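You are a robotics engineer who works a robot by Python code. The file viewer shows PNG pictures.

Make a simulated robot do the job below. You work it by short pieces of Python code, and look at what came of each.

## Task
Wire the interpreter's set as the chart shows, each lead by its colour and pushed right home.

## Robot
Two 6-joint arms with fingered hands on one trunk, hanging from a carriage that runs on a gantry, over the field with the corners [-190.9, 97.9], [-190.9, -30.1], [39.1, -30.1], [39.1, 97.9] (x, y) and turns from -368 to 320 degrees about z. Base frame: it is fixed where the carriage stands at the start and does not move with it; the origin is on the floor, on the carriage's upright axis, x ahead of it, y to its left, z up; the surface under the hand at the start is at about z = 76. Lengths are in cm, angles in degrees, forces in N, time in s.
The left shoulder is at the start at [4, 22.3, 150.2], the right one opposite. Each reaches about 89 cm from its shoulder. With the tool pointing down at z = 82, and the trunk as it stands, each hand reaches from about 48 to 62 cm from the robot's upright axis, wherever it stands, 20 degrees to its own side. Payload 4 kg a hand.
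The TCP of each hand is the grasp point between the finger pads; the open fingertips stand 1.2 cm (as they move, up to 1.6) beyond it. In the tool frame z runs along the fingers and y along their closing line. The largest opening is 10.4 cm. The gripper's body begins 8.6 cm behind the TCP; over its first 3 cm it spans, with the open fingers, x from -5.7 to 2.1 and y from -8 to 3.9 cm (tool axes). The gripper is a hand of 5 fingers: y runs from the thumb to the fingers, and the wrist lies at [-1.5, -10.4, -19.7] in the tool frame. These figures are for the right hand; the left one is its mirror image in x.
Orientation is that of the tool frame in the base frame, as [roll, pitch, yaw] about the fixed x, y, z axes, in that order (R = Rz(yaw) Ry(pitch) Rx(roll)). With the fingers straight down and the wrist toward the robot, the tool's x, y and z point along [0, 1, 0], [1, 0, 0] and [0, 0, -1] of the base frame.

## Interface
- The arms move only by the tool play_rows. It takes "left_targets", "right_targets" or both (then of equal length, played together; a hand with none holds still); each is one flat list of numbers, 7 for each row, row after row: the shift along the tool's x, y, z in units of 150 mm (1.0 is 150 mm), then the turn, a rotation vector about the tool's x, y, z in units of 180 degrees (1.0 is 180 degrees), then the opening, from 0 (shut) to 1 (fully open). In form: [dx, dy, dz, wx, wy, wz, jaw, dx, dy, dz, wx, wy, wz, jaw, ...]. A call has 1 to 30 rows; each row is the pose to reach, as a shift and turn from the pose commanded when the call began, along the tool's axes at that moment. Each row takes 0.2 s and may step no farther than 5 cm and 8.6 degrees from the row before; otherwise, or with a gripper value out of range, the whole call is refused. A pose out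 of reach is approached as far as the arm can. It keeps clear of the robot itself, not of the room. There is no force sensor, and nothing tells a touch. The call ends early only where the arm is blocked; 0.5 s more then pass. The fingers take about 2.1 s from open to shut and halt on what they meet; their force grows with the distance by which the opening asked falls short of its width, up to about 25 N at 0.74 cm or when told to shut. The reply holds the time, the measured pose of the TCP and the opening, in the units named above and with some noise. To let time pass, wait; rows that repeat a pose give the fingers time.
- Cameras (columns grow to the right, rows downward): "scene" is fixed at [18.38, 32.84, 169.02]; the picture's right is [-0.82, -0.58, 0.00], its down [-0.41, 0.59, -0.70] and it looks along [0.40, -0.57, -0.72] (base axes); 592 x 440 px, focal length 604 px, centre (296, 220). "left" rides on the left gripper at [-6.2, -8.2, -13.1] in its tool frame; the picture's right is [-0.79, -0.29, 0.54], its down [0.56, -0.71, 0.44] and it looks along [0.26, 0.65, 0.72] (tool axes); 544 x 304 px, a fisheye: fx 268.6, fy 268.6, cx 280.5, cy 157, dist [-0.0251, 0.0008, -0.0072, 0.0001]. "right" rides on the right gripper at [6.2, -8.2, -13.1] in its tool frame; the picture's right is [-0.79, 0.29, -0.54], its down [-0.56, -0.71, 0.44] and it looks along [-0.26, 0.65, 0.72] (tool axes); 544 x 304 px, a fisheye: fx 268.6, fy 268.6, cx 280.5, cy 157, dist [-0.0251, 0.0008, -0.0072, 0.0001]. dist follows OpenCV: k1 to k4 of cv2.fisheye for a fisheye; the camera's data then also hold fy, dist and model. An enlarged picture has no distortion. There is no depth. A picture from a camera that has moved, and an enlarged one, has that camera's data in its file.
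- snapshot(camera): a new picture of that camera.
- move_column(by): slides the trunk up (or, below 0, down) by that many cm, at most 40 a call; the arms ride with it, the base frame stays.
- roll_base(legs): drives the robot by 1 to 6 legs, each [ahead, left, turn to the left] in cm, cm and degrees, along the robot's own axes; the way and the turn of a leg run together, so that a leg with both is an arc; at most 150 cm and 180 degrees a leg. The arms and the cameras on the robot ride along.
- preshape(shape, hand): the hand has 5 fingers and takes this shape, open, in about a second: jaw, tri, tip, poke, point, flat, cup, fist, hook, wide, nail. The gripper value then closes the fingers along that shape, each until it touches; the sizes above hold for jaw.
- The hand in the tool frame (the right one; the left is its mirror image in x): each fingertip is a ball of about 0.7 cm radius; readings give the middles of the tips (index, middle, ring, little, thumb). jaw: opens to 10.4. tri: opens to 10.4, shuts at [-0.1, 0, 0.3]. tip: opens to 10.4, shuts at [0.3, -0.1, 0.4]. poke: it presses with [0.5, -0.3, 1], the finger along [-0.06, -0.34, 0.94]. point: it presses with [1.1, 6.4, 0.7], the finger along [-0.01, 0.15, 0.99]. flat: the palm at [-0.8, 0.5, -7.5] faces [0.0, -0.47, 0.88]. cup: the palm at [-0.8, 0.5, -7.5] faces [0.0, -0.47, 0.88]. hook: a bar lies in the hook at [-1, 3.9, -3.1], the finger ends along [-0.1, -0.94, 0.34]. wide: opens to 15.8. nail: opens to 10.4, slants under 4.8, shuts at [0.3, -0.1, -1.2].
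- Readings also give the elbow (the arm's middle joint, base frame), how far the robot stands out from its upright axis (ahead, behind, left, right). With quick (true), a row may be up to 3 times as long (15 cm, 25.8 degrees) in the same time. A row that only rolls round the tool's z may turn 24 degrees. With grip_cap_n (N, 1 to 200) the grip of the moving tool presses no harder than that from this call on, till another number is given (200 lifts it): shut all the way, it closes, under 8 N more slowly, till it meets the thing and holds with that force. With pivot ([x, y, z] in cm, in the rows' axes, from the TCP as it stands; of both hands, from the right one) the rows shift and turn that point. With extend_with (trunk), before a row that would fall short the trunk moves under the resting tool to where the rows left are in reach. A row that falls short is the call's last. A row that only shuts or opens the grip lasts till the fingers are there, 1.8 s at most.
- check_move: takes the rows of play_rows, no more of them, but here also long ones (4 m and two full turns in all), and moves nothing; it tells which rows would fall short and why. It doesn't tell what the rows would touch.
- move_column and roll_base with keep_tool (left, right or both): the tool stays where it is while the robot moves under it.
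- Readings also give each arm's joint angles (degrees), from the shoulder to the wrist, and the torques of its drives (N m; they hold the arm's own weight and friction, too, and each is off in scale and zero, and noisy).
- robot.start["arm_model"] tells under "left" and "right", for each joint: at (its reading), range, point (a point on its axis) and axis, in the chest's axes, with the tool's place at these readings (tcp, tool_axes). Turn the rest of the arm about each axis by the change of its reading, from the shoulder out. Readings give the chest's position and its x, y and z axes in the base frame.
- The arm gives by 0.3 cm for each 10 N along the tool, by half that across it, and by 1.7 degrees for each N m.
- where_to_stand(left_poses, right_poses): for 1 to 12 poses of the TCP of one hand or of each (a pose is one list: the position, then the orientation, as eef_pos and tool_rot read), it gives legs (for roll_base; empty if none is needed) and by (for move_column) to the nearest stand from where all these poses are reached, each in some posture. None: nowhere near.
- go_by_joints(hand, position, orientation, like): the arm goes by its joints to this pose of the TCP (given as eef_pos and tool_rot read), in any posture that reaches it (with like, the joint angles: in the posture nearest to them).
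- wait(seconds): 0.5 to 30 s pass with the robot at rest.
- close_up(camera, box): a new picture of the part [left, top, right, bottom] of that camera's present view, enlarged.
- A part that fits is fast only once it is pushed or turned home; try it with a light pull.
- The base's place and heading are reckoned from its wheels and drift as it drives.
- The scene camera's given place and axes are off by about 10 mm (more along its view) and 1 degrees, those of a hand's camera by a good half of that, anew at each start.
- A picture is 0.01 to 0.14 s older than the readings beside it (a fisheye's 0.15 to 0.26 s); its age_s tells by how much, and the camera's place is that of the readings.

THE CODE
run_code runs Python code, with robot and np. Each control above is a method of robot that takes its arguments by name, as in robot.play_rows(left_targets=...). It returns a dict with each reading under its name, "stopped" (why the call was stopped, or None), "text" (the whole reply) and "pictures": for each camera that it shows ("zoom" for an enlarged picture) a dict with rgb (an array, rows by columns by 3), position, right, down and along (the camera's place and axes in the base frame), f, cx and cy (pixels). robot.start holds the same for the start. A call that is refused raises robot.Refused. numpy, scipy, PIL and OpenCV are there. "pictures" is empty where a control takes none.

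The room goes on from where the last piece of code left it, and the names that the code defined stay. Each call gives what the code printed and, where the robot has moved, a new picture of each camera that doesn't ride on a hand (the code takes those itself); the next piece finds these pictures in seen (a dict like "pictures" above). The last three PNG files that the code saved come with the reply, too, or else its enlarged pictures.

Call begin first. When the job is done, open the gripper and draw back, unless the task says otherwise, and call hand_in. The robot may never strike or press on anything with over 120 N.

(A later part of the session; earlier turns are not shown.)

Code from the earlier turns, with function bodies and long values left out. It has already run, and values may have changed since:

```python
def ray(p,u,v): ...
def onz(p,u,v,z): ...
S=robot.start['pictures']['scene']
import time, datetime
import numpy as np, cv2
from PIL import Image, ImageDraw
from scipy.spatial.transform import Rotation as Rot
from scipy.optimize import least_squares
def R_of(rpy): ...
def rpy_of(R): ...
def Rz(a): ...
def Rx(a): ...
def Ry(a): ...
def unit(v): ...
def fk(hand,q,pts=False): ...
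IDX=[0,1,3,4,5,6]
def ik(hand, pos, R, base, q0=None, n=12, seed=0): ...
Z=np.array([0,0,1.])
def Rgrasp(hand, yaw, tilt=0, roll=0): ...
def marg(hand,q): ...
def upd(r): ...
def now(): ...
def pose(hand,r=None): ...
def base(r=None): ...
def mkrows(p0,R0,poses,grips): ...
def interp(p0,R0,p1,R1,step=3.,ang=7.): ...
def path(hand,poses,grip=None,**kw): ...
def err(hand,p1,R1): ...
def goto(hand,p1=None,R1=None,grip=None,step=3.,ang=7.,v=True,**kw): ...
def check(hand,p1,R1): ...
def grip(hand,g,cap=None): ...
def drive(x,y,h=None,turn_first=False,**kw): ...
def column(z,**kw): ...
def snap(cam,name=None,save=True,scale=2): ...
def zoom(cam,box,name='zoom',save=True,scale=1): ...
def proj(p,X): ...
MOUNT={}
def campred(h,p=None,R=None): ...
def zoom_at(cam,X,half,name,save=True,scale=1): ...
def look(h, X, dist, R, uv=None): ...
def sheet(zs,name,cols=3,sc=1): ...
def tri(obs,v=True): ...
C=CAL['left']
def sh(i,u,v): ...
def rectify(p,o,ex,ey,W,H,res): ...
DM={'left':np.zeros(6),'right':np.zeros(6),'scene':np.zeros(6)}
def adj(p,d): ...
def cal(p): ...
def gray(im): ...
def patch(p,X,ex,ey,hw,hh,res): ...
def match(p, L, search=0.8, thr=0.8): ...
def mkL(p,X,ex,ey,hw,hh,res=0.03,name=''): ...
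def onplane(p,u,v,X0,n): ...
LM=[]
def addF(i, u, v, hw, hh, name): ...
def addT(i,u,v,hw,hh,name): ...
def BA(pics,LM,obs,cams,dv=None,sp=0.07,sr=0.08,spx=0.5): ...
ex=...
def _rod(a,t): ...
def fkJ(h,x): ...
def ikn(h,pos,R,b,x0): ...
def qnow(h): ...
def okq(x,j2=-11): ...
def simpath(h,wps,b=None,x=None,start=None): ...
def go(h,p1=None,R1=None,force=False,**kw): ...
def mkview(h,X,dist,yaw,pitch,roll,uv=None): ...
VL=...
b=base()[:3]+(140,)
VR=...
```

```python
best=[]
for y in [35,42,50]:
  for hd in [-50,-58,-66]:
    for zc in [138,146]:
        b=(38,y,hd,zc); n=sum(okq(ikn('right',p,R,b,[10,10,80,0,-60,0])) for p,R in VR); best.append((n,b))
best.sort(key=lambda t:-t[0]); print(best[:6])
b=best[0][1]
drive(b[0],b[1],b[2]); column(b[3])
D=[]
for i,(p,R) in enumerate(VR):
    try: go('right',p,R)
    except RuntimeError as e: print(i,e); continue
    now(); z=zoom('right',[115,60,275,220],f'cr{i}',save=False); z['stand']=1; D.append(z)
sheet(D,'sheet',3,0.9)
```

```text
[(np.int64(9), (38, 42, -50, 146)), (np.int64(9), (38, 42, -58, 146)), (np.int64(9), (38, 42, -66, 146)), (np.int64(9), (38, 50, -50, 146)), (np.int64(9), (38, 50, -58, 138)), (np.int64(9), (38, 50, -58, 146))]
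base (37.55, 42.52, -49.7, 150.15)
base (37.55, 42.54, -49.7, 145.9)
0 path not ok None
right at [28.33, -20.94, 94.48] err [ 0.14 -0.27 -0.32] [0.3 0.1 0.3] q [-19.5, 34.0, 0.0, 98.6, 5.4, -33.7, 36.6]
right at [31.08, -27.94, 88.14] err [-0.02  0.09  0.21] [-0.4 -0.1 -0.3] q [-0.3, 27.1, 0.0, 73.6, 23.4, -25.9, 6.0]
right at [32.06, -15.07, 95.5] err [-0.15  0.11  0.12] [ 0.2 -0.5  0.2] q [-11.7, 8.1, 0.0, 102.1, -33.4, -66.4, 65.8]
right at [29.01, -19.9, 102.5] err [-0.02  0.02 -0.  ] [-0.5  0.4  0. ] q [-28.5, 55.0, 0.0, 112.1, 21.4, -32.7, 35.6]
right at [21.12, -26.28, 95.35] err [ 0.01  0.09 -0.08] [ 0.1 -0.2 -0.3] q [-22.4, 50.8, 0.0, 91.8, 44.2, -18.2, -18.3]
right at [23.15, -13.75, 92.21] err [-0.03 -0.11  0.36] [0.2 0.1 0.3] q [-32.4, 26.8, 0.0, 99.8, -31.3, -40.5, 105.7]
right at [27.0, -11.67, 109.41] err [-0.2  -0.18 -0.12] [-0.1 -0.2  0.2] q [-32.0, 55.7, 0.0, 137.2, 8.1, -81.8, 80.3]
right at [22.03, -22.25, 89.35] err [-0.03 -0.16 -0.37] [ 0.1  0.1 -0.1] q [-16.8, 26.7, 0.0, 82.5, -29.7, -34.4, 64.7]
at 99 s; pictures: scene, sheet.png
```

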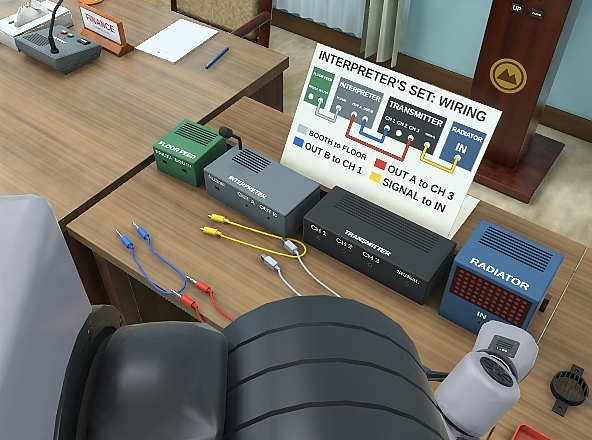

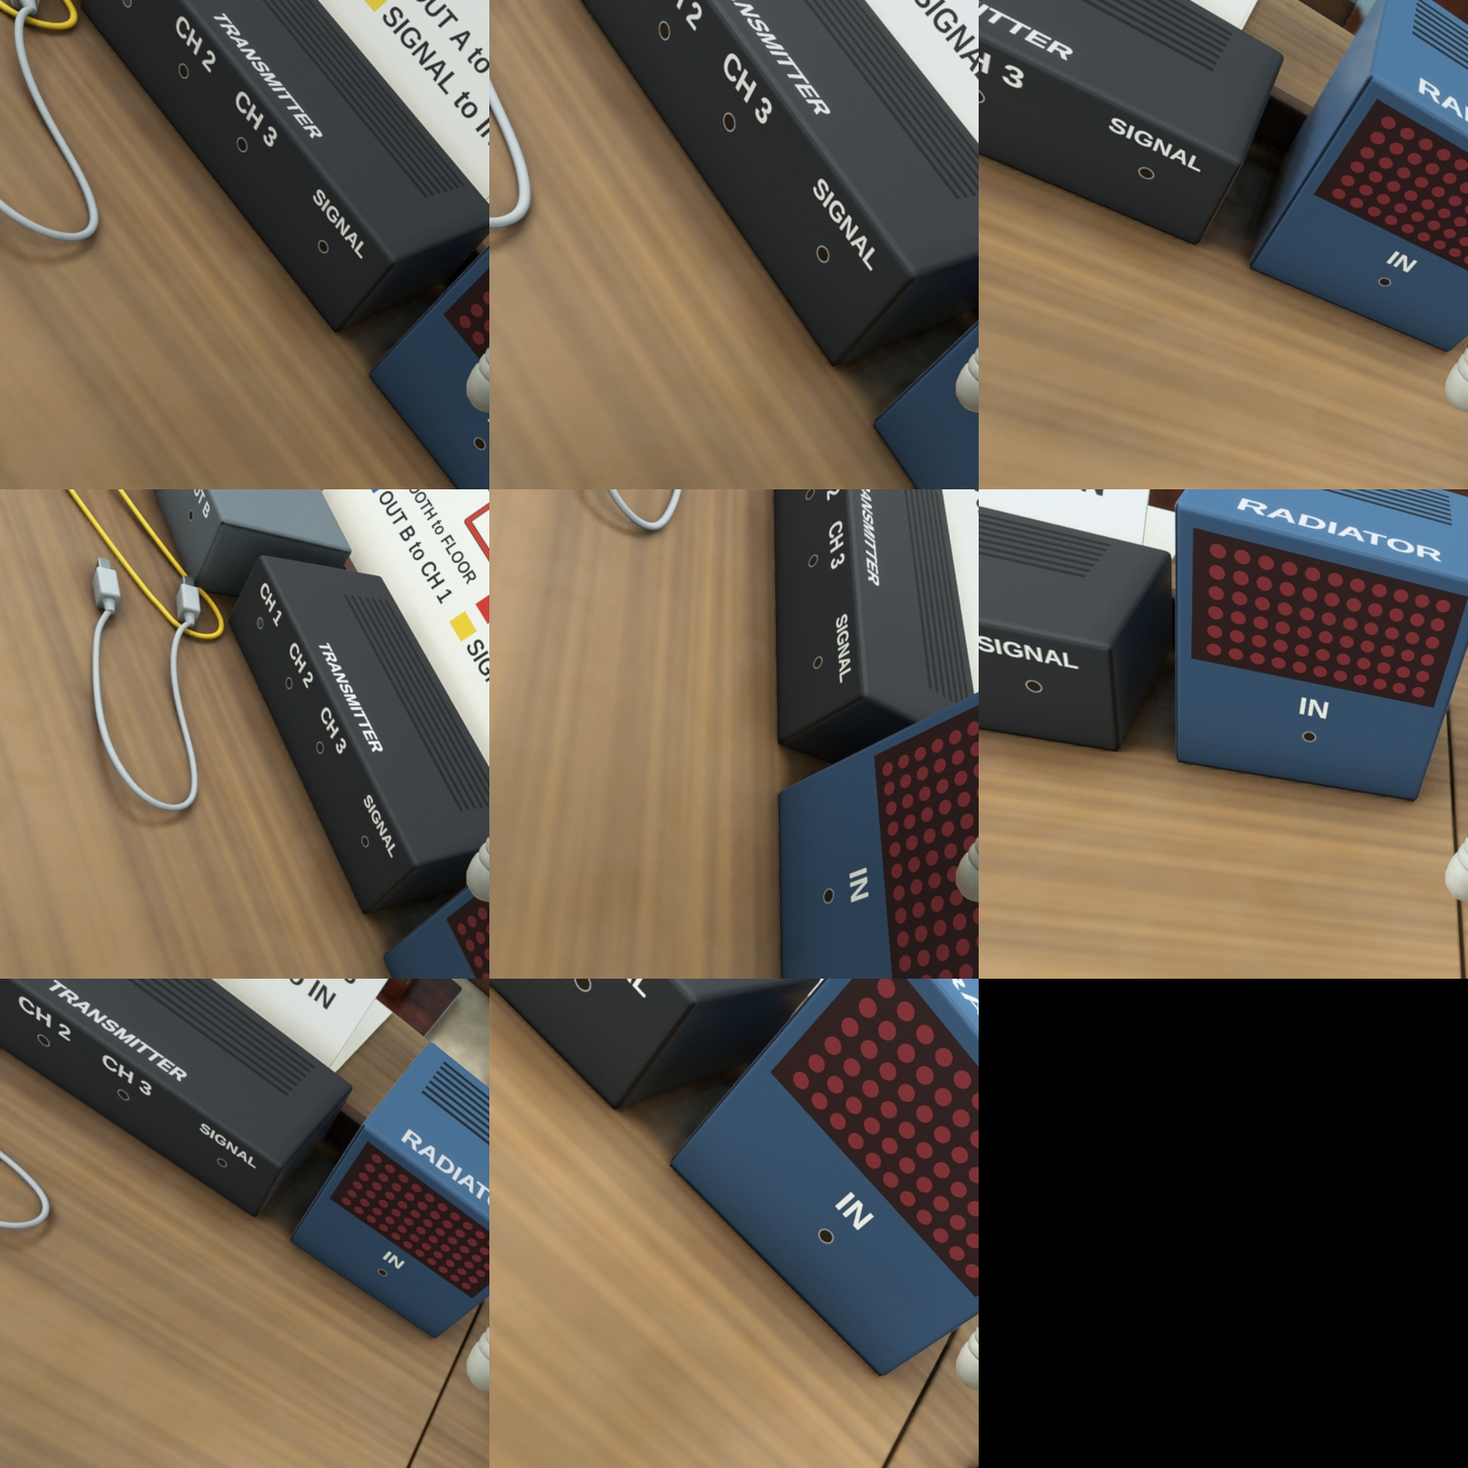

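```python
def s9(L,i,u,v): return (cal(L[i]),u/.9-544*(i%3),v/.9-544*(i//3))
C2=C[8:]
c1=tri([s9(C2,3,433,566),s9(C2,7,667,1203),s9(C2,8,1160,1199)])
c2=tri([s9(C2,7,740,1131),s9(C2,8,1280,1142)]);c3=tri([s9(C2,7,815,1057),s9(C2,8,1409,1082)])
bo=tri([s9(C2,0,185,247),s9(C2,1,652,245),s9(C2,2,1132,275)]); pr=tri([s9(C2,0,92,282),s9(C2,1,536,313),s9(C2,2,1070,323)])
d2=tri([s9(D,0,183,71),s9(D,1,664,31),s9(D,3,289,683),s9(D,6,43,1040)])
d3=tri([s9(D,0,242,145),s9(D,1,729,122),s9(D,3,320,747),s9(D,4,813,561),s9(D,6,123,1095)])
ds=tri([s9(D,0,323,246),s9(D,1,822,254),s9(D,2,1146,173),s9(D,3,365,841),s9(D,4,818,662),s9(D,5,1033,686),s9(D,6,222,1162)])
di=tri([s9(D,0,479,443),s9(D,2,1384,282),s9(D,4,828,895),s9(D,5,1309,736),s9(D,6,382,1272),s9(D,7,825,1236)])
```

```text
[ 62.41 -36.11  79.86] res px [[0.5, -0.4], [-1.3, -0.1], [0.9, 1.1]]
[ 56.61 -35.59  80.34] res px [[-0.1, -0.5], [-0.1, 0.7]]
[ 50.72 -35.58  80.33] res px [[-0.0, 0.6], [0.3, -0.7]]
[ 98.28 -34.77  80.18] res px [[0.5, 0.0], [-1.6, -1.9], [0.6, 1.0]]
[103.71 -34.19  80.28] res px [[1.2, -0.6], [-2.6, 0.2], [0.8, 0.4]]
[ 56.32 -36.28  79.02] res px [[-1.2, 0.7], [1.9, -0.2], [-2.8, -0.3], [2.5, -1.3]]
[ 50.21 -36.27  79.1 ] res px [[0.3, -0.3], [4.0, -1.1], [-1.2, -0.0], [-6.7, -1.3], [3.0, -2.7]]
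[ 42.37 -36.34  78.85] res px [[-1.9, -0.7], [1.7, -3.9], [2.1, -1.3], [-2.2, -2.1], [-8.0, -1.1], [12.9, 0.6], [-0.3, -3.6]]
[ 27.64 -36.09  78.93] res px [[-1.2, -1.4], [1.8, -2.2], [-7.7, -2.2], [9.6, -0.2], [-0.3, -3.3], [-4.3, -1.0]]
at 99 s; pictures: none, as the robot has not moved
```

```python
ALL=C+D
BOX={'feed':dict(o=bo.copy(),ex=unit((bo-pr)*[1,1,0]),top=83.5),
     'int':dict(o=LM[1]['X'].copy(),ex=ex.copy(),top=83.47),
     'tx':dict(o=np.array([56.6,-36.0,80]),ex=np.array([-1.,0,0]),top=83.5),
     'rad':dict(o=di.copy(),ex=np.array([-1.,0,0]),top=93)}
def rectF(p,bx,W=32,H=20,res=0.05,z1=None):
    B=BOX[bx]; o=B['o']-B['ex']*W/2; o=np.array([o[0],o[1],z1 or 75+H]); return rectify(p,o,B['ex'],-Z,W,H,res)
def rectT(p,bx,W=32,H=14,res=0.05):
    B=BOX[bx]; n=np.cross(-Z,B['ex']); o=B['o']-B['ex']*W/2-n*(H-1); o=np.array([o[0],o[1],B['top']]); return rectify(p,o,B['ex'],n,W,H,res)
ims=[rectF(cal(ALL[i]),bx,H=14) for bx,i in [('feed',8),('feed',10),('tx',16),('tx',17),('tx',20),('tx',19)]]+[rectF(cal(ALL[i]),'rad',H=14,z1=93) for i in (22,23)]
sheet(ims,'s1',2)
ims=[rectT(cal(ALL[i]),bx) for bx,i in [('feed',8),('feed',10),('tx',16),('tx',17),('tx',20),('tx',23),('rad',22),('rad',23)]]
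sheet(ims,'s2',2)
```

```text
at 99 s; pictures: s1.png, s2.png
```

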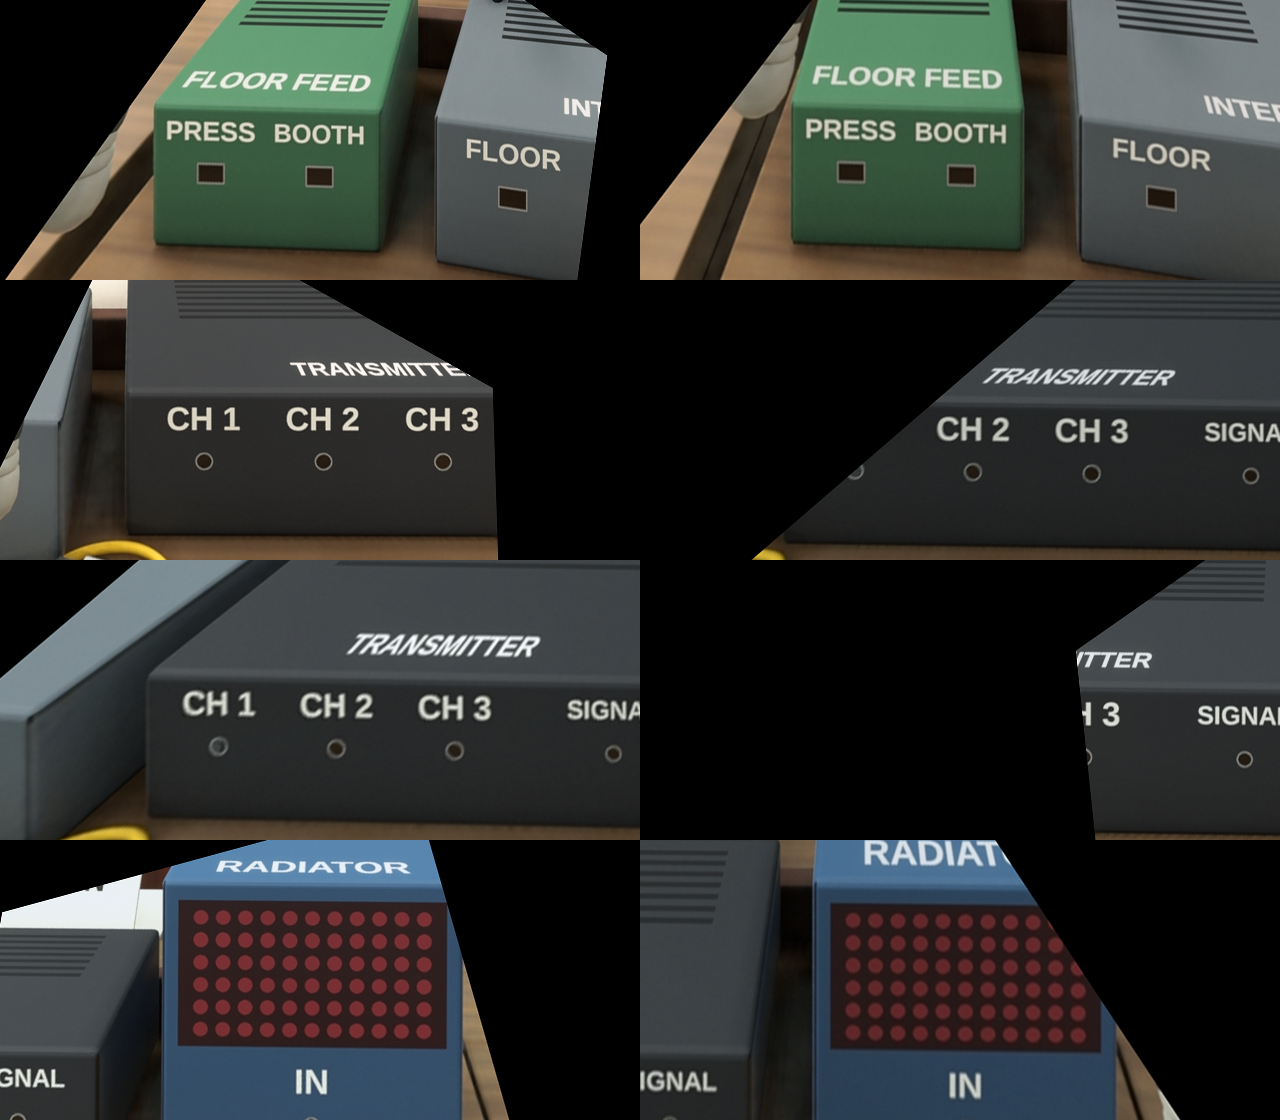

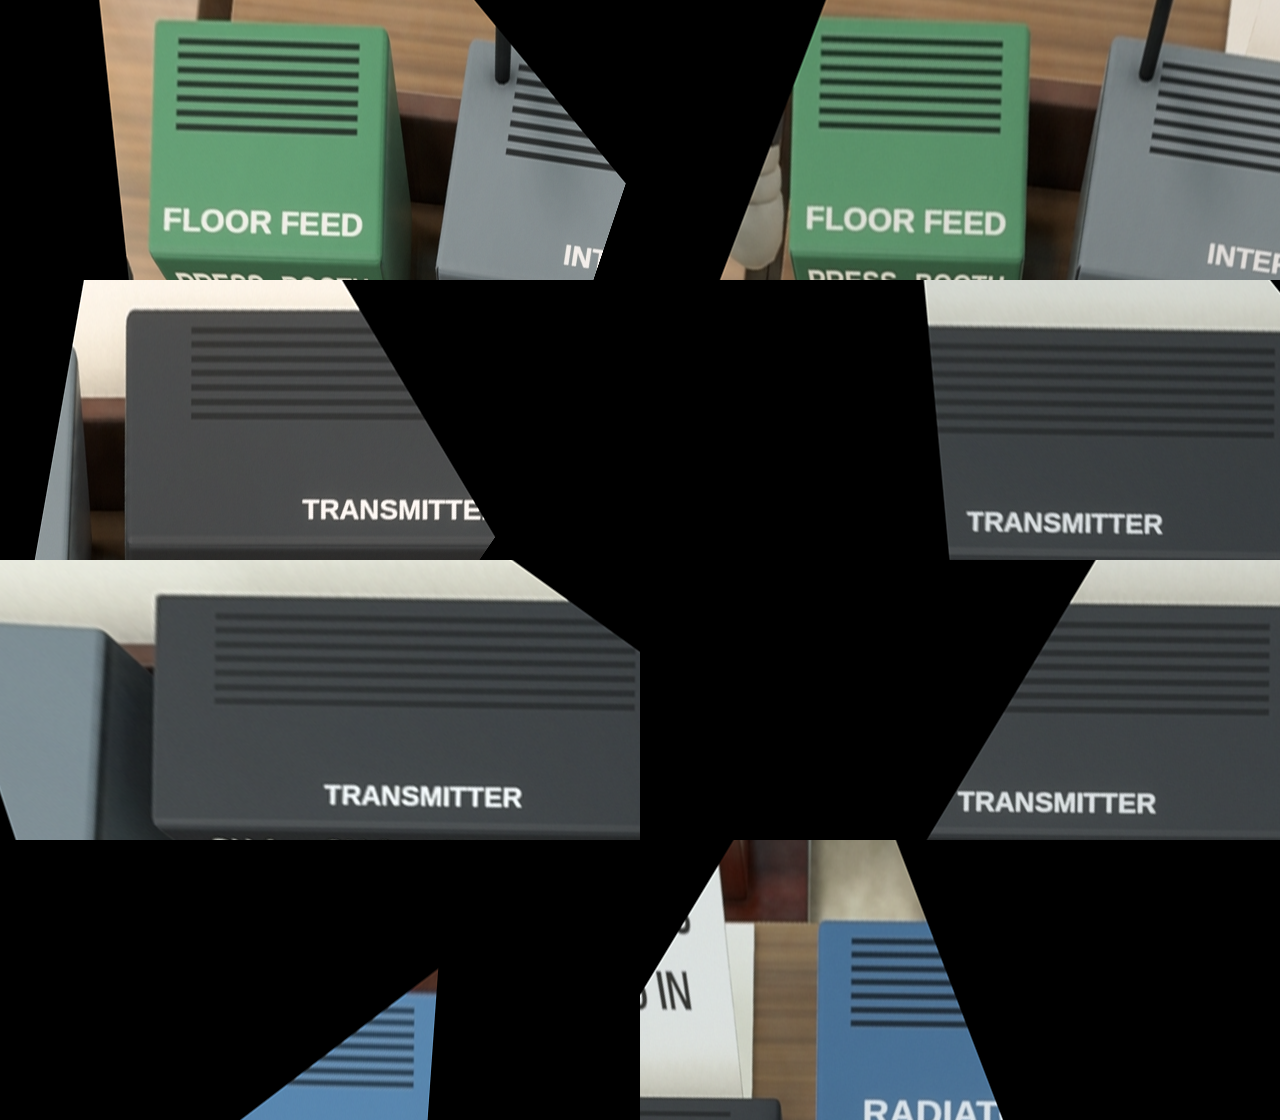

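```python
BOX['rad']['top']=91.
def bframe(B): e=B['ex']; return e,np.cross(-Z,e)
LM2=[]
def addL(bx,face,ref,X,hw,hh,name):
    e,n=bframe(BOX[bx]); L=mkL(cal(ALL[ref]),X,e,-Z if face=='F' else n,hw,hh,name=name)
    if L is None: print('out',name); return
    L.update(box=bx,face=face,ref=ref,uv=proj(cal(ALL[ref]),X)[0],hw=hw,hh=hh); LM2.append(L)
def aF(bx,ref,u,v,hw,hh,name,z1=89):
    B=BOX[bx]; X=B['o']+B['ex']*(u*.05-16); X[2]=z1-v*.05; addL(bx,'F',ref,X,hw,hh,name)
def aT(bx,ref,u,v,hw,hh,name):
    B=BOX[bx]; e,n=bframe(B); X=B['o']+e*(u*.05-16)+n*(v*.05-13); X[2]=B['top']; addL(bx,'T',ref,X,hw,hh,name)
for k,L in enumerate(LM): addL('int','F' if k<8 else 'T',L['ref'],L['X'],L['T'].shape[1]//2*L['res'],L['T'].shape[0]//2*L['res'],L['name'])
addL('int','F',4,LM[2]['X']+ex*1.7+Z*2.03,.9,.7,'B')
for a in [(210,173,1,.9,'press'),(319,176,1,.9,'booth'),(187,130,1.2,.7,'PR'),(236,131,1.2,.7,'SS'),(295,134,1.2,.7,'BO'),(345,135,1.2,.7,'TH')]: aF('feed',8,*a)
for a in [(187,220,1.3,.9,'fFL'),(248,222,1.3,.9,'fOR'),(298,224,1.2,.9,'fFE'),(342,225,1.2,.9,'fED'),(178,42,.7,.7,'gf1'),(359,46,.7,.7,'gf2'),(177,127,.9,1,'gf3'),(357,132,.9,1,'gf4')]: aT('feed',8,*a)
for a in [(204,181,.7,.7,'ch1'),(323,181,.7,.7,'ch2'),(443,181,.7,.7,'ch3'),(204,139,2,.8,'CH1'),(323,139,2,.8,'CH2'),(442,139,2,.8,'CH3')]: aF('tx',16,*a)
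for a in [(604,199,.7,.7,'signal'),(578,156,1.2,.7,'SIG'),(630,156,1.2,.7,'NAL')]: aF('tx',19,*a)
for a in [(355,242,1.6,.8,'TRA'),(425,243,1.6,.8,'SMI'),(495,244,1.6,.8,'tTER')]: aT('tx',17,*a)
for a in [(191,50,.7,.7,'gt1'),(191,136,.9,1,'gt3')]: aT('tx',16,*a)
for a in [(629,67,.7,.7,'gt2'),(629,152,.9,1,'gt4')]: aT('tx',23,*a)
for a in [(311,242,1.1,.9,'IN'),(311,285,.7,.7,'in'),(190,70,1,1,'gp1'),(190,195,1,1.2,'gp3'),(436,197,1,1.2,'gp4'),(436,73,1,1,'gp2')]: aF('rad',22,*a,z1=93)
for u,v,nm in [(1268,511,'RA'),(1345,530,'IAT'),(1415,549,'rOR')]:
    addL('rad','T',22,onz(*s9(D,5,u,v),91.),1.6,1.1,nm)
BN=list(BOX)
def stf(p,s,piv=np.array([38,30,0.])):
    R=Rz(s[2]); q=dict(p); q['position']=R@(p['position']-piv)+piv+np.array([s[0],s[1],0])
    for k in('right','down','along'): q[k]=R@p[k]
    return q
for p in ALL: p['g']=gray(p['rgb'])
for B in BOX.values(): B['yaw']=np.degrees(np.arctan2(-B['ex'][1],-B['ex'][0]))
def BA2(pics,LM,obs,dv,st,sp=0.06,sr=0.06,spx=0.3):
    cams=['left','right'];nv=len(pics);npt=len(LM)
    x0=np.r_[DM['left'],DM['right'],st,np.array([[BOX[b]['o'][1],BOX[b]['yaw'],BOX[b]['top']] for b in BN]).ravel(),dv.ravel(),np.concatenate([L['X'] for L in LM])]
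    by=[(np.array([o[1] for o in obs if o[0]==i],int),np.array([o[2] for o in obs if o[0]==i]).reshape(-1,2)) for i in range(nv)]
    bi=np.array([BN.index(L['box']) for L in LM]); isF=np.array([L['face']=='F' for L in LM]); ox=np.array([BOX[b]['o'][0] for b in BN])
    def un(x): return x[:12].reshape(2,6),x[12:15],x[15:27].reshape(4,3),x[27:27+6*nv].reshape(nv,6),x[27+6*nv:].reshape(npt,3)
    def cam(p,dm,s,d):
        q=adj(adj(p,dm[cams.index(p['cam'])]),d); return stf(q,s) if p['stand']==1 else q
    cache={}
    def f(x):
        dm,s,bp,d,X=un(x); out=[]
        for i,p in enumerate(pics):
            if len(by[i][0])==0: continue
            key=(i,dm.tobytes(),s.tobytes(),d[i].tobytes())
            if key not in cache: cache[key]=cam(p,dm,s,d[i])
            out.append(((proj(cache[key],X[by[i][0]])-by[i][1])/spx).ravel())
        pl=np.where(isF,X[:,1]-bp[bi,0]-np.tan(np.radians(bp[bi,1]))*(X[:,0]-ox[bi]),X[:,2]-bp[bi,2])/0.015
        return np.r_[np.concatenate(out),pl,(d/np.array([sp]*3+[sr]*3)).ravel(),(dm/np.array([.5]*3+[.6]*3)).ravel(),s/2]
    s=least_squares(f,x0,loss='soft_l1',f_scale=1.5,max_nfev=25)
    dm,st,bp,d,X=un(s.x); cov=np.linalg.inv(s.jac.T@s.jac)
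    e=s.fun[:2*len(obs)]*spx
    print('rms px',np.sqrt(np.mean(e**2)).round(3),'max',np.abs(e).max().round(2),'n',len(obs)); print('mount',dm.round(3),'+-',np.sqrt(np.diag(cov))[:12].round(2),'st',st.round(2)); print(bp.round(2))
    DM['left'],DM['right']=dm
    for b,v in zip(BN,bp): B=BOX[b]; B['o'][1],B['yaw'],B['top']=v; B['ex']=-Rz(v[1])[:,0]
    return d,st,X,[cam(p,dm,st,d[i]) for i,p in enumerate(pics)]
dv2=np.zeros((len(ALL),6)); st=np.zeros(3); cur=[cal(p) for p in ALL]
t0=time.time()
for it in range(4):
    obs=[]
    for i,p in enumerate(cur):
        for k,L in enumerate(LM2):
            if i==L['ref']: obs.append((i,k,L['uv'])); continue
            if L['name'].startswith('g') and it==0: continue
            m=match(p,L,[1.3,.35,.2,.15][it],0.85)
            if m is not None: obs.append((i,k,m[0]))
    dv2,st,X,cur=BA2(ALL,LM2,obs,dv2,st)
    for k,L in enumerate(LM2):
        e,n=bframe(BOX[L['box']]); N=mkL(cur[L['ref']],X[k],e,-Z if L['face']=='F' else n,L['hw'],L['hh'],name=L['name'])
        if N: L.update(N); L['uv']=proj(cur[L['ref']],X[k])[0]
        else: L['X']=X[k]
print(time.time()-t0); print('dv std',dv2.std(0).round(3))
cnt=np.bincount([o[1] for o in obs])
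print([(L['name'],L['X'].round(2).tolist(),int(c)) for L,c in zip(LM2,cnt)])
```

```text
out B
out gp2
rms px 1.253 max 13.82 n 257
mount [[-0.156  0.627 -0.546 -0.52  -0.339  0.335]
 [-0.215 -0.22   0.196  0.166 -0.015  0.259]] +- [0.09 0.07 0.09 0.09 0.09 0.1  0.15 0.19 0.17 0.22 0.16 0.28] st [ 0.07  0.07 -0.06]
[[-3.485e+01  6.090e+00  8.353e+01]
 [-3.452e+01 -2.510e+00  8.350e+01]
 [-3.598e+01  7.000e-02  8.351e+01]
 [-3.612e+01 -1.000e-02  9.104e+01]]
rms px 0.051 max 0.47 n 321
mount [[-0.189  0.637 -0.547 -0.528 -0.353  0.211]
 [ 0.389 -0.788 -0.079  0.25  -0.287 -0.491]] +- [0.06 0.06 0.07 0.06 0.06 0.06 0.09 0.11 0.11 0.14 0.11 0.18] st [-0.13  0.2   0.02]
[[-3.497e+01  4.660e+00  8.351e+01]
 [-3.455e+01 -2.450e+00  8.350e+01]
 [-3.593e+01 -1.200e-01  8.347e+01]
 [-3.591e+01 -4.000e-02  9.198e+01]]
rms px 0.048 max 0.47 n 336
mount [[-0.193  0.642 -0.544 -0.527 -0.346  0.203]
 [ 0.411 -0.781 -0.103  0.269 -0.286 -0.484]] +- [0.06 0.06 0.07 0.06 0.06 0.06 0.08 0.09 0.1  0.12 0.1  0.14] st [-0.16  0.21  0.06]
[[-3.496e+01  4.650e+00  8.351e+01]
 [-3.455e+01 -2.450e+00  8.350e+01]
 [-3.590e+01 -5.000e-02  8.350e+01]
 [-3.591e+01  2.000e-02  9.201e+01]]
rms px 0.048 max 0.47 n 336
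mount [[-0.193  0.643 -0.545 -0.527 -0.346  0.203]
 [ 0.411 -0.781 -0.103  0.268 -0.286 -0.482]] +- [0.06 0.06 0.07 0.06 0.06 0.06 0.08 0.09 0.1  0.12 0.1  0.14] st [-0.15  0.22  0.06]
[[-3.496e+01  4.650e+00  8.351e+01]
 [-3.455e+01 -2.450e+00  8.350e+01]
 [-3.590e+01 -5.000e-02  8.350e+01]
 [-3.591e+01  2.000e-02  9.201e+01]]
38.41194272041321
dv std [0.036 0.044 0.041 0.023 0.024 0.028]
[('floor', [88.5, -34.89, 79.96], 12), ('outA', [80.01, -34.53, 79.98], 12), ('outB', [74.03, -34.28, 79.97], 11), ('FL', [89.98, -34.98, 82.03], 12), ('OR', [87.14, -34.86, 82.04], 11), ('OU', [81.28, -34.61, 81.99], 12), ('TA', [78.56, -34.49, 82.01], 12), ('OU2', [75.06, -34.35, 82.01], 10), ('INT', [84.89, -36.53, 83.5], 10), ('RPR', [81.19, -36.35, 83.5], 10), ('TER', [77.2, -36.17, 83.5], 11), ('g1', [89.32, -45.6, 83.5], 9), ('g2', [81.8, -45.31, 83.49], 10), ('g3', [89.46, -41.59, 83.5], 11), ('g4', [81.96, -41.23, 83.5], 10), ('press', [104.01, -34.5, 79.98], 4), ('booth', [98.39, -34.94, 80.0], 6), ('PR', [105.25, -34.4, 82.18], 2), ('SS', [102.71, -34.6, 82.16], 3), ('BO', [99.64, -34.86, 82.09], 4), ('TH', [97.07, -35.07, 82.11], 5), ('fFL', [105.15, -36.06, 83.51], 2), ('fOR', [102.08, -36.3, 83.51], 3), ('fFE', [99.57, -36.48, 83.51], 3), ('fED', [97.35, -36.67, 83.51], 5), ('gf1', [106.58, -44.93, 83.5], 2), ('gf2', [97.49, -45.75, 83.51], 9), ('gf3', [106.18, -40.68, 83.51], 2), ('gf4', [97.12, -41.44, 83.5], 10), ('ch1', [62.55, -35.91, 79.97], 3), ('ch2', [56.54, -35.88, 79.99], 6), ('ch3', [50.51, -35.88, 79.9], 7), ('CH1', [62.54, -35.91, 82.08], 4), ('CH2', [56.5, -35.91, 82.06], 5), ('CH3', [50.53, -35.91, 81.97], 7), ('signal', [42.51, -35.88, 79.97], 7), ('SIG', [43.78, -35.89, 82.12], 6), ('NAL', [41.19, -35.89, 82.13], 7), ('TRA', [56.14, -37.5, 83.5], 4), ('SMI',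 [52.55, -37.58, 83.5], 7), ('tTER', [48.92, -37.59, 83.5], 6), ('gt1', [63.21, -46.64, 83.5], 3), ('gt3', [63.2, -42.31, 83.5], 3), ('gt2', [41.67, -46.29, 83.5], 4), ('gt4', [41.62, -42.0, 83.5], 6), ('IN', [27.9, -35.91, 82.09], 5), ('in', [27.9, -35.9, 79.95], 5), ('gp1', [33.98, -35.91, 90.49], 3), ('gp3', [33.96, -35.9, 84.31], 7), ('gp4', [21.81, -35.91, 84.36], 2), ('RA', [31.53, -37.48, 92.01], 3), ('IAT', [27.89, -37.65, 92.01], 2), ('rOR', [24.35, -37.59, 92.01], 1)]
at 99 s; pictures: none, as the robot has not moved
```

```python
LMN={L['name']:L for L in LM2}
SOCK={}
ims=[]
for nm in ['booth','floor','outA','outB','ch1','ch3','signal','in']:
    L=LMN[nm]; e,n=bframe(BOX[L['box']])
    T,ok=patch(cur[L['ref']],L['X'],e,-Z,0.9,0.9,0.01)
    c=90.; cx,cy=c,c
    if nm in('booth','floor'):
        hx=T[70:110].mean(0); hy=T[:,60:120].mean(1)
        l=np.argmax(hx[:60]); r_=120+np.argmax(hx[120:]); t=20+np.argmax(hy[20:70]); b_=110+np.argmax(hy[110:160]); cx,cy=(l+r_)/2,(t+b_)/2; sz=(r_-l,b_-t)
    else:
        for it in range(3):
            an=np.linspace(0,2*np.pi,48,endpoint=False); rr=np.arange(20,60,.5)
            prof=cv2.remap(T,(cx+np.outer(np.cos(an),rr)).astype(np.float32),(cy+np.outer(np.sin(an),rr)).astype(np.float32),cv2.INTER_LINEAR)
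            rm=rr[prof.argmax(1)]; A=np.c_[np.ones(48),np.cos(an),np.sin(an)]; s=np.linalg.lstsq(A,rm,rcond=None)[0]; cx+=s[1]; cy+=s[2]; sz=2*s[0]
    X=L['X']+e*(cx-c)*.01-Z*(cy-c)*.01; SOCK[nm]=dict(X=X,box=L['box']); print(nm,X.round(3),sz)
    ims.append(np.repeat(np.clip(T*1.4,0,255).astype(np.uint8)[...,None],3,2))
sheet(ims,'s1',8)
def top(p,x0,y0,W,H,z,res): return rectify(p,[x0,y0,z],[-1,0,0],[0,1,0],W,H,res)
def grid(im,x0,y0,res,step=1):
    I=Image.fromarray(im); d=ImageDraw.Draw(I)
    for x in np.arange(np.floor(x0),x0-im.shape[1]*res,-step):
        u=(x0-x)/res; d.line([u,0,u,8],fill=(0,255,0)); 
        if (x/step)%2==0: d.text((u-6,9),f'{x:g}',fill=(0,255,0))
    for y in np.arange(np.ceil(y0),y0+im.shape[0]*res,step):
        v=(y-y0)/res; d.line([0,v,8,v],fill=(0,255,0))
        if (y/step)%2==0: d.text((9,v-5),f'{y:g}',fill=(0,255,0))
    return np.array(I)
sheet([grid(top(cur[i],x0,y0,14,10,76.75,.02),x0,y0,.02) for i,x0,y0 in [(1,90,-35),(11,90,-35),(14,74,-36),(16,74,-36),(12,83,-19),(10,102,-23)]],'s2',2)
```

```text
booth [ 98.393 -34.943  79.994] (np.int64(137), np.int64(100))
floor [ 88.558 -34.893  79.983] (np.int64(140), np.int64(100))
outA [ 80.032 -34.532  79.981] 81.33333333333337
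outB [ 74.015 -34.278  79.974] 81.50000000000006
ch1 [ 62.54  -35.906  79.973] 81.22916666666671
ch3 [ 50.509 -35.882  79.989] 81.02083333333337
signal [ 42.484 -35.882  79.984] 72.12500000000003
in [ 27.947 -35.902  79.958] 73.25000000000003
at 99 s; pictures: s1.png, s2.png
```

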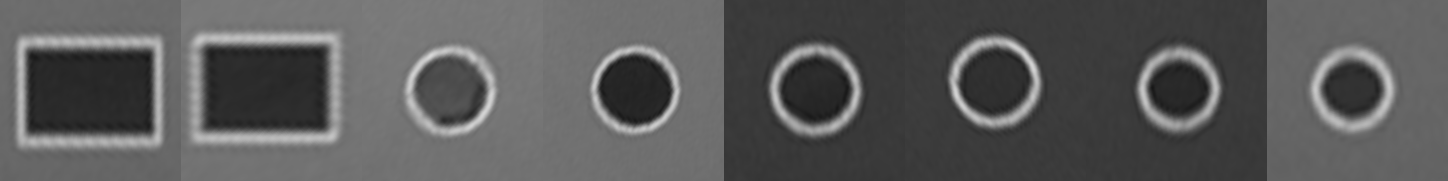

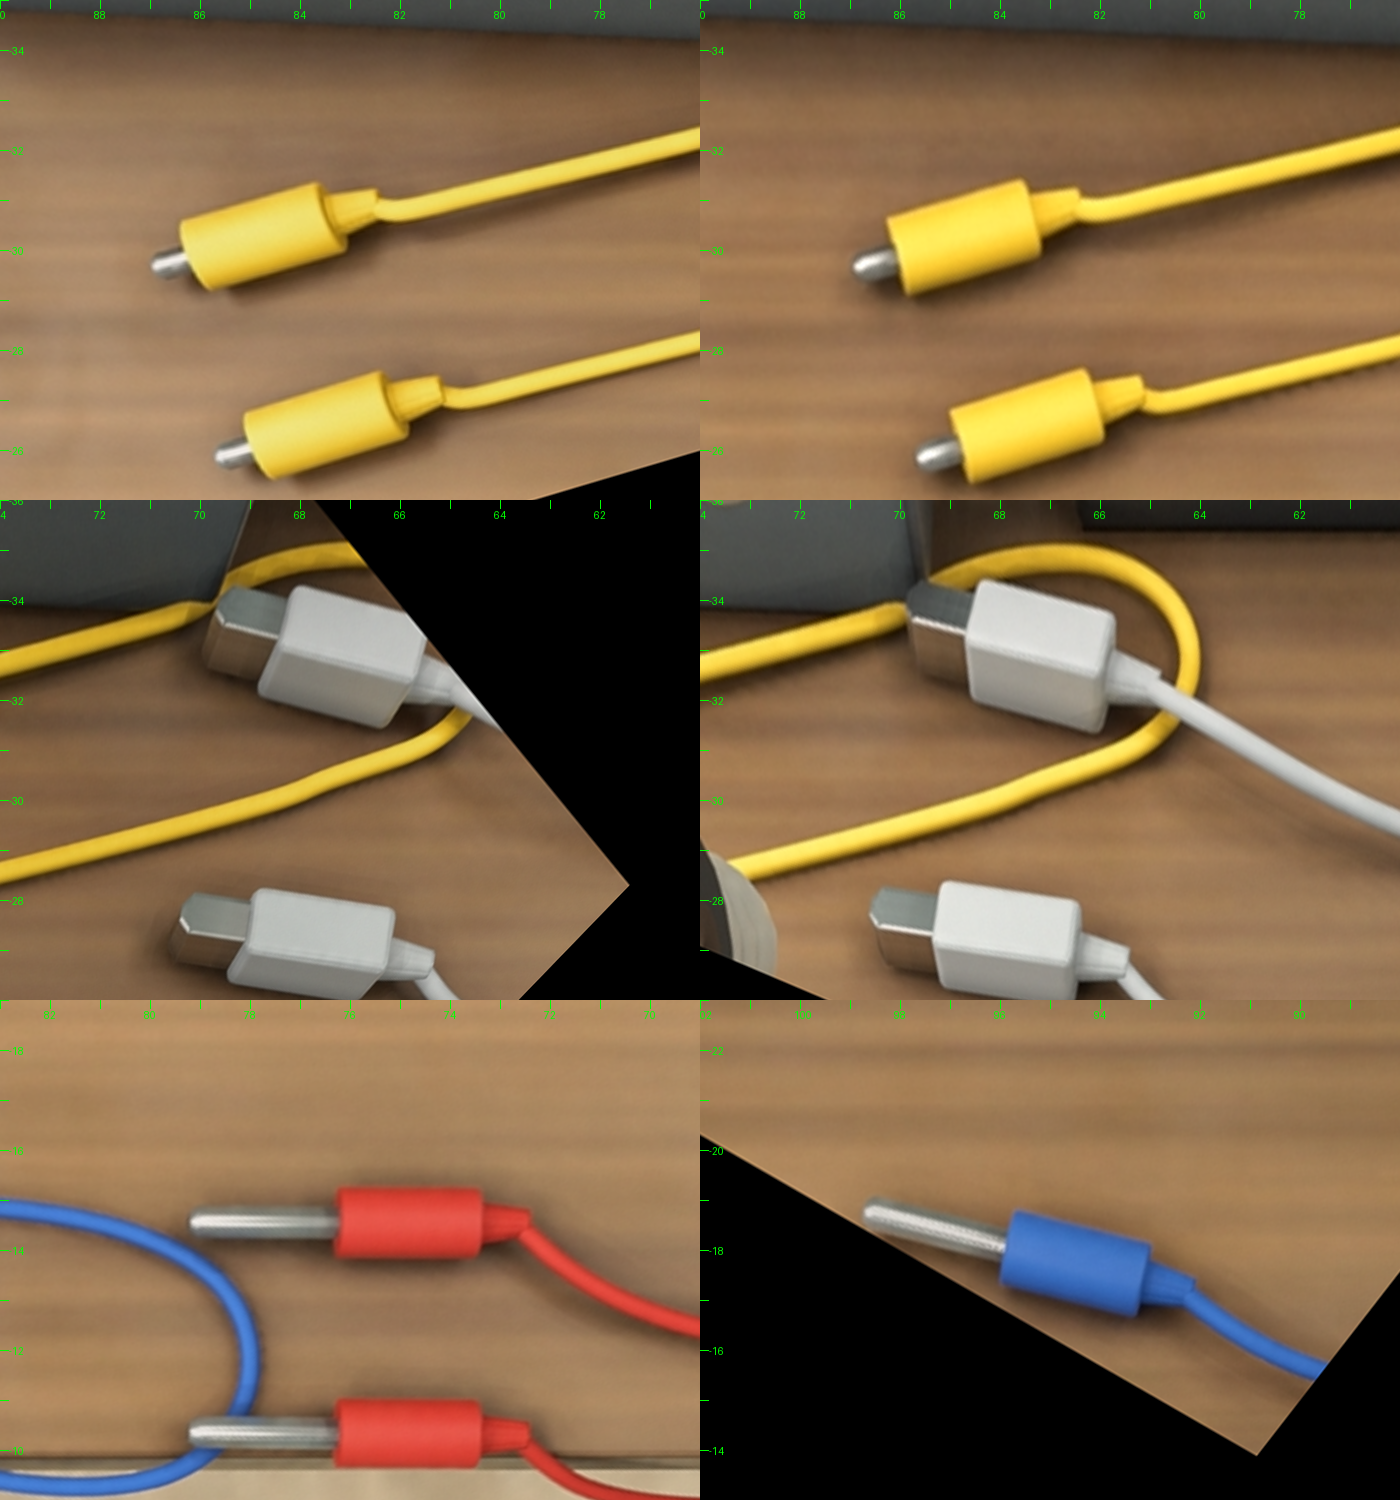

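```python
def rp(i,x0,y0,u,v,z=76.75,res=.02):
    X=np.array([x0-u*res,y0+v*res,z]); return (cur[i],*proj(cur[i],X)[0])
# grey #1: top near edge of the body (front, rear), far edge, bottom edge
for nm,a,b in [('top near front',(248,935),(936,932)),('top near rear',(392,952),(1076,950)),('top far front',(256,889),(942,882)),('top far rear',(395,909),(1080,901)),('bottom near front',(228,975),(936,984)),('tongue top near',(190,933),(880,922)),('tongue top far',(195,893),(882,887)),('tongue bottom',(178,963),(880,968))]:
    print(nm,end=' '); tri([rp(14,74,-36,a[0],a[1]-500),rp(16,74,-36,b[0]-700,b[1]-500)])
# nominal mounts, averaged
for h,L in [('left',C),('right',D)]:
    ts=[];Rs=[]
    for z in L:
        p,R=pose(h,z['r']); ts.append(R.T@(z['position']-p)); Rs.append(R.T@np.c_[z['right'],z['down'],z['along']])
    Rm=Rot.from_matrix(Rs).mean(); print(h,np.mean(ts,0).round(3),np.std(ts,0).round(3),np.degrees((Rot.from_matrix(Rs)*Rm.inv()).as_rotvec()).std(0).round(3))
    MOUNT[h]=(np.array([-6.2 if h=='left' else 6.2,-8.2,-13.1]),Rm.as_matrix())
def cost(x):
    if not okq(x,-8): return 99
    return max(0,(5-x[1])/13)**2+max(0,(abs(x[4])-85)/26)**2+max(0,(30-abs(x[4]))/16)**2+max(0,(abs(x[5])-130)/37)**2+max(0,(50-x[2])/30)**2+max(0,(x[2]-120)/20)**2+max(0,(abs(x[3])-110)/48)**2
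def stands(h,poses,xs=(38,28,18,5,-10),ys=(-28,-18,-8,2,12,24),hs=range(-105,31,15),zs=(135,145),top=6):
    out=[]
    for x in xs:
      for y in ys:
        for hd in hs:
          for zc in zs:
            b=(x,y,hd,zc); c=0; qs=[]
            for p,R in poses:
                Rb=Rz(hd); w=Rb.T@(np.array(p)+R@[1.5 if h=='left' else -1.5,-10.4,-19.7]-[x,y,zc]); sgn=1 if h=='left' else -1
                if w[1]*sgn<12 or not 30<np.linalg.norm(w-[4,22.3*sgn,0])<66: c=99;break
                yw=np.degrees(np.arctan2((Rb.T@R)[1,1],(Rb.T@R)[0,1]))
                q=ikn(h,p,R,b,qs[-1] if qs else [10,10,80,0,-70,yw]); c+=cost(q); qs.append(q)
                if c>=99: break
            if c<99: out.append((c,b,qs))
    out.sort(key=lambda t:t[0])
    for c,b,qs in out[:top]: print(round(c,2),b,[q.round().astype(int).tolist() for q in qs])
    return out
t0=time.time()
o=stands('left',[([74.8,-10.3,77.1],Rgrasp('left',0,8)),([74.8,-10.3,87],Rgrasp('left',0,8))]);print()
o=stands('left',[([67.8,-27.2,77.1],Rgrasp('left',-10,8)),([67.8,-27.2,87],Rgrasp('left',-10,8))]);print()
o=stands('left',[([83.5,-26.5,77.1],Rgrasp('left',17,8)),([83.5,-26.5,87],Rgrasp('left',17,8))]);print()
for x in (28,50,74,98):
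    o=stands('left',[([x,-34,80.4],Rgrasp('left',-90,8)),([x,-26,85],Rgrasp('left',-90,8))],top=5);print()
print(time.time()-t0)
```

```text
top near front [ 69.21 -27.02  77.29] res px [[0.2, 0.5], [-0.0, -0.4]]
top near rear [ 66.46 -26.61  77.41] res px [[0.4, 1.1], [-0.1, -1.0]]
top far front [ 69.08 -27.88  77.42] res px [[-0.1, -0.3], [0.0, 0.2]]
top far rear [ 66.4  -27.47  77.46] res px [[-0.2, -0.4], [0.0, 0.4]]
bottom near front [ 69.33 -26.67  76.27] res px [[0.5, 1.3], [-0.1, -1.2]]
tongue top near [ 70.32 -27.12  77.32] res px [[-0.5, -1.6], [0.1, 1.4]]
tongue top far [ 70.26 -27.82  77.37] res px [[-0.0, -0.1], [0.0, 0.1]]
tongue bottom [ 70.42 -26.78  76.59] res px [[0.3, 1.0], [-0.1, -0.9]]
left [ -6.153  -8.251 -13.134] [0.102 0.092 0.095] [0.053 0.096 0.061]
right [  6.048  -8.162 -13.142] [0.08  0.094 0.054] [0.074 0.067 0.032]
0.19 (18, -28, -30, 145) [[16, 5, 40, -33, -72, 136], [8, 6, 71, -29, -92, 124]]
0.39 (18, -28, -45, 145) [[-1, 16, 58, -16, -79, 141], [-9, 22, 85, -9, -98, 137]]
0.43 (28, -28, -30, 145) [[-2, 0, 64, -36, -79, 135], [-7, 0, 88, -35, -95, 124]]
0.52 (18, -18, -45, 145) [[10, 8, 48, -24, -81, 144], [3, 10, 77, -22, -101, 135]]
0.54 (5, -28, -45, 135) [[14, 26, 53, -9, -86, 129], [9, 33, 76, -2, -104, 127]]
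0.62 (28, -28, -45, 145) [[-15, 10, 75, -21, -84, 145], [-22, 13, 99, -17, -101, 140]]

0.42 (-10, -28, -75, 135) [[1, 43, 46, 16, -79, 138], [-20, 61, 76, 39, -91, 150]]
0.47 (5, -28, -60, 145) [[9, 17, 45, -14, -77, 143], [-1, 22, 76, -8, -99, 139]]
0.83 (5, -28, -45, 135) [[17, 7, 60, -28, -91, 128], [15, 9, 80, -28, -108, 119]]
0.95 (18, -28, -60, 145) [[-8, 7, 70, -22, -88, 148], [-14, 10, 94, -20, -105, 142]]
1.13 (18, -28, -45, 145) [[5, -3, 56, -37, -82, 141], [-1, -4, 82, -38, -98, 129]]
1.14 (5, -18, -75, 145) [[7, 22, 44, -3, -81, 151], [-5, 30, 77, 6, -102, 152]]

0.4 (38, -18, -105, 145) [[-39, 30, 86, 43, -84, -153], [-58, 50, 112, 58, -78, -135]]
0.68 (38, -8, -105, 145) [[-24, 30, 78, 43, -93, -155], [-40, 49, 104, 61, -92, -138]]
0.97 (38, 2, -105, 135) [[-19, 42, 90, 55, -107, -145], [-35, 71, 110, 84, -93, -130]]
1.07 (38, -28, -90, 145) [[-37, 25, 88, 29, -89, -163], [-53, 41, 114, 43, -92, -146]]
1.23 (28, 2, -105, 135) [[-16, 49, 73, 59, -101, -160], [-44, 82, 95, 94, -81, -147]]
1.86 (38, 2, -105, 145) [[-4, 28, 59, 37, -97, -162], [-18, 42, 90, 55, -107, -146]]

0 (-10, 2, -105, 145) [[-20, 11, 84, -29, -72, 122], [-35, 11, 102, -29, -76, 123]]
0 (-10, 12, -105, 145) [[-3, 12, 69, -27, -71, 118], [-20, 13, 93, -25, -80, 118]]
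0.0 (-10, -8, -105, 145) [[-35, 8, 92, -33, -68, 128], [-50, 6, 106, -36, -67, 130]]
0.11 (-10, 2, -105, 135) [[-25, 16, 107, -23, -88, 116], [-41, 16, 124, -24, -92, 119]]
0.13 (-10, -18, -90, 145) [[-38, 1, 93, -44, -58, 119], [-53, 2, 106, -45, -56, 122]]

0 (5, -28, -75, 145) [[-39, 10, 92, -39, -47, 111], [-56, 18, 103, -39, -46, 121]]
0 (5, -18, -90, 145) [[-38, 13, 92, -34, -57, 120], [-54, 16, 104, -35, -56, 128]]
0 (5, -18, -75, 145) [[-25, 5, 88, -38, -53, 101], [-41, 11, 103, -34, -55, 104]]
0 (5, -8, -90, 145) [[-23, 11, 85, -31, -62, 112], [-39, 15, 102, -29, -65, 115]]
0 (5, 2, -105, 145) [[-22, 20, 82, -20, -68, 123], [-39, 23, 100, -19, -72, 129]]

0 (38, 2, -105, 145) [[-19, 8, 84, -31, -73, 122], [-34, 7, 102, -33, -76, 122]]
0 (38, 12, -105, 145) [[-3, 10, 69, -29, -72, 118], [-19, 10, 93, -28, -81, 117]]
0 (28, -28, -75, 145) [[-39, 12, 92, -38, -47, 111], [-55, 20, 102, -38, -46, 122]]
0 (28, -18, -90, 145) [[-38, 14, 91, -33, -56, 121], [-54, 18, 103, -34, -56, 129]]
0 (28, -18, -75, 145) [[-25, 7, 87, -37, -53, 101], [-40, 13, 103, -33, -55, 104]]

0 (38, -28, -75, 145) [[-33, 30, 80, -20, -40, 111], [-52, 41, 90, -23, -38, 130]]
0 (38, -28, -60, 135) [[-22, 28, 100, -10, -59, 81], [-45, 52, 112, -5, -54, 108]]
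0 (38, -28, -60, 145) [[-14, 19, 76, -19, -41, 84], [-31, 31, 91, -13, -43, 92]]
0 (38, -28, -45, 135) [[-3, 9, 91, -15, -59, 55], [-14, 24, 107, -4, -63, 61]]
0 (38, -28, -45, 145) [[1, 7, 67, -23, -39, 64], [-11, 17, 86, -11, -46, 61]]

8.194955110549927
at 99 s; pictures: none, as the robot has not moved
```

```python
print('podium',onz(S,530,203,0).round(0),onz(S,560,148,0).round(0),onz(S,480,175,0).round(0))
def toolcam(h):
    z=robot.snapshot(camera=h)['pictures'][h]; return tool_of(z,h)
def tool_of(z,h):
    Cm=np.c_[z['right'],z['down'],z['along']]; U,_,Vt=np.linalg.svd(Cm); R=U@Vt@MOUNT[h][1].T
    return z['position']-R@MOUNT[h][0],R
def world_q(h,x,b=None):
    b=b or base(); T,R,J,ps=fkJ(h,np.array(x,float)); o=np.array([b[0],b[1],b[3]]); return Rz(b[2])@T+o,Rz(b[2])@R,ps@Rz(b[2]).T+o
def goq(h,x):
    p,R,ps=world_q(h,x); q=np.zeros(7); q[IDX]=x
    r=upd(robot.go_by_joints(hand=h,position=[float(v) for v in p],orientation=[float(v) for v in rpy_of(R)],like=[float(v) for v in q])); print(h,r[h+'_eef_pos'],r[h+'_joint angles']); return r
column(155)
for x in ([0,80,115,70,-35,0],[-10,80,120,80,-30,0],[0,75,120,60,-30,10]):
    T,R,J,ps=fkJ('right',np.array(x,float)); print(x,T.round(),R[:,2].round(2),ps[2].round(),ps[4].round())
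PARK_R=[0,80,115,70,-35,0]
goq('right',PARK_R)
# look at the trunk with the left camera
b=base(); R=Rz(b[2])@Rz(-150)@R_of([180,0,90]); p=np.array([b[0],b[1],0])+Rz(b[2])@[38,40,0]+[0,0,112]
print(simpath('left',[(p,Rz(b[2])@Rz(-75)@R_of([180,0,90])),(p,R)]))
```

```text
podium [  42. -163.    0.] [  43. -205.    0.] [  65. -168.    0.]
base (37.55, 42.55, -49.7, 154.86)
[0, 80, 115, 70, -35, 0] [ 55. -46. -17.] [ 0.42 -0.01 -0.91] [  7. -56.  -6.] [ 39. -52.  -3.]
[-10, 80, 120, 80, -30, 0] [ 50. -39. -25.] [ 0.26  0.21 -0.94] [  6. -56.  -6.] [ 37. -49. -10.]
[0, 75, 120, 60, -30, 10] [ 56. -41. -15.] [ 0.53  0.1  -0.84] [  7. -56.  -9.] [ 38. -48.  -4.]
right [38.49, -28.86, 137.56] [-0.9, 81.0, 0.0, 115.2, 70.7, -34.0, -0.4]
(False, array([   9.98351357,   40.55004676,   96.73117414,   79.91418156,
       -112.76094837,  -95.06810567]))
at 103 s; pictures: scene
```

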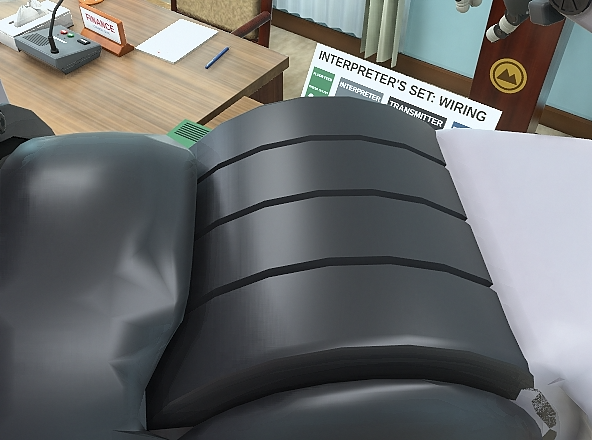

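```python
b=base(); R1=Rz(b[2])@Rz(-70)@R_of([180,0,90]); R=Rz(b[2])@Rz(-130)@R_of([180,0,90]); p=np.array([b[0],b[1],0])+Rz(b[2])@[22,36,0]+[0,0,92]
print(p,pose('left')[0],simpath('left',[(p,R1),(p,R)]))
go('left',p,R1); go('left',p,R)
z=snap('left')
for zz in (80,90,100,110,120,130,140): print(zz,(proj(cal(z),[b[0],b[1],zz])*2).round())
```

```text
[79.23543502 49.05572881 92.        ] [ 91.18  25.07 118.86] (True, array([ -11.45643381,   24.01422183,   90.03033263,   52.23170492,
       -102.75980564, -129.64211823]))
left at [79.35, 48.87, 92.0] err [ 0.11 -0.19  0.  ] [-0.3  0.1 -0.2] q [-29.5, 36.0, 0.0, 99.4, 73.8, -57.4, -83.4]
left at [78.95, 49.21, 92.07] err [-0.29  0.15  0.07] [ 0.  -0.   0.1] q [-12.5, 23.9, 0.0, 90.9, 52.3, -102.3, -129.3]
80 [[466. 141.]]
90 [[401.  81.]]
100 [[329.  17.]]
110 [[254. -46.]]
120 [[ 185. -101.]]
130 [[ 128. -144.]]
140 [[  87. -170.]]
at 110 s; pictures: scene, left.png
```

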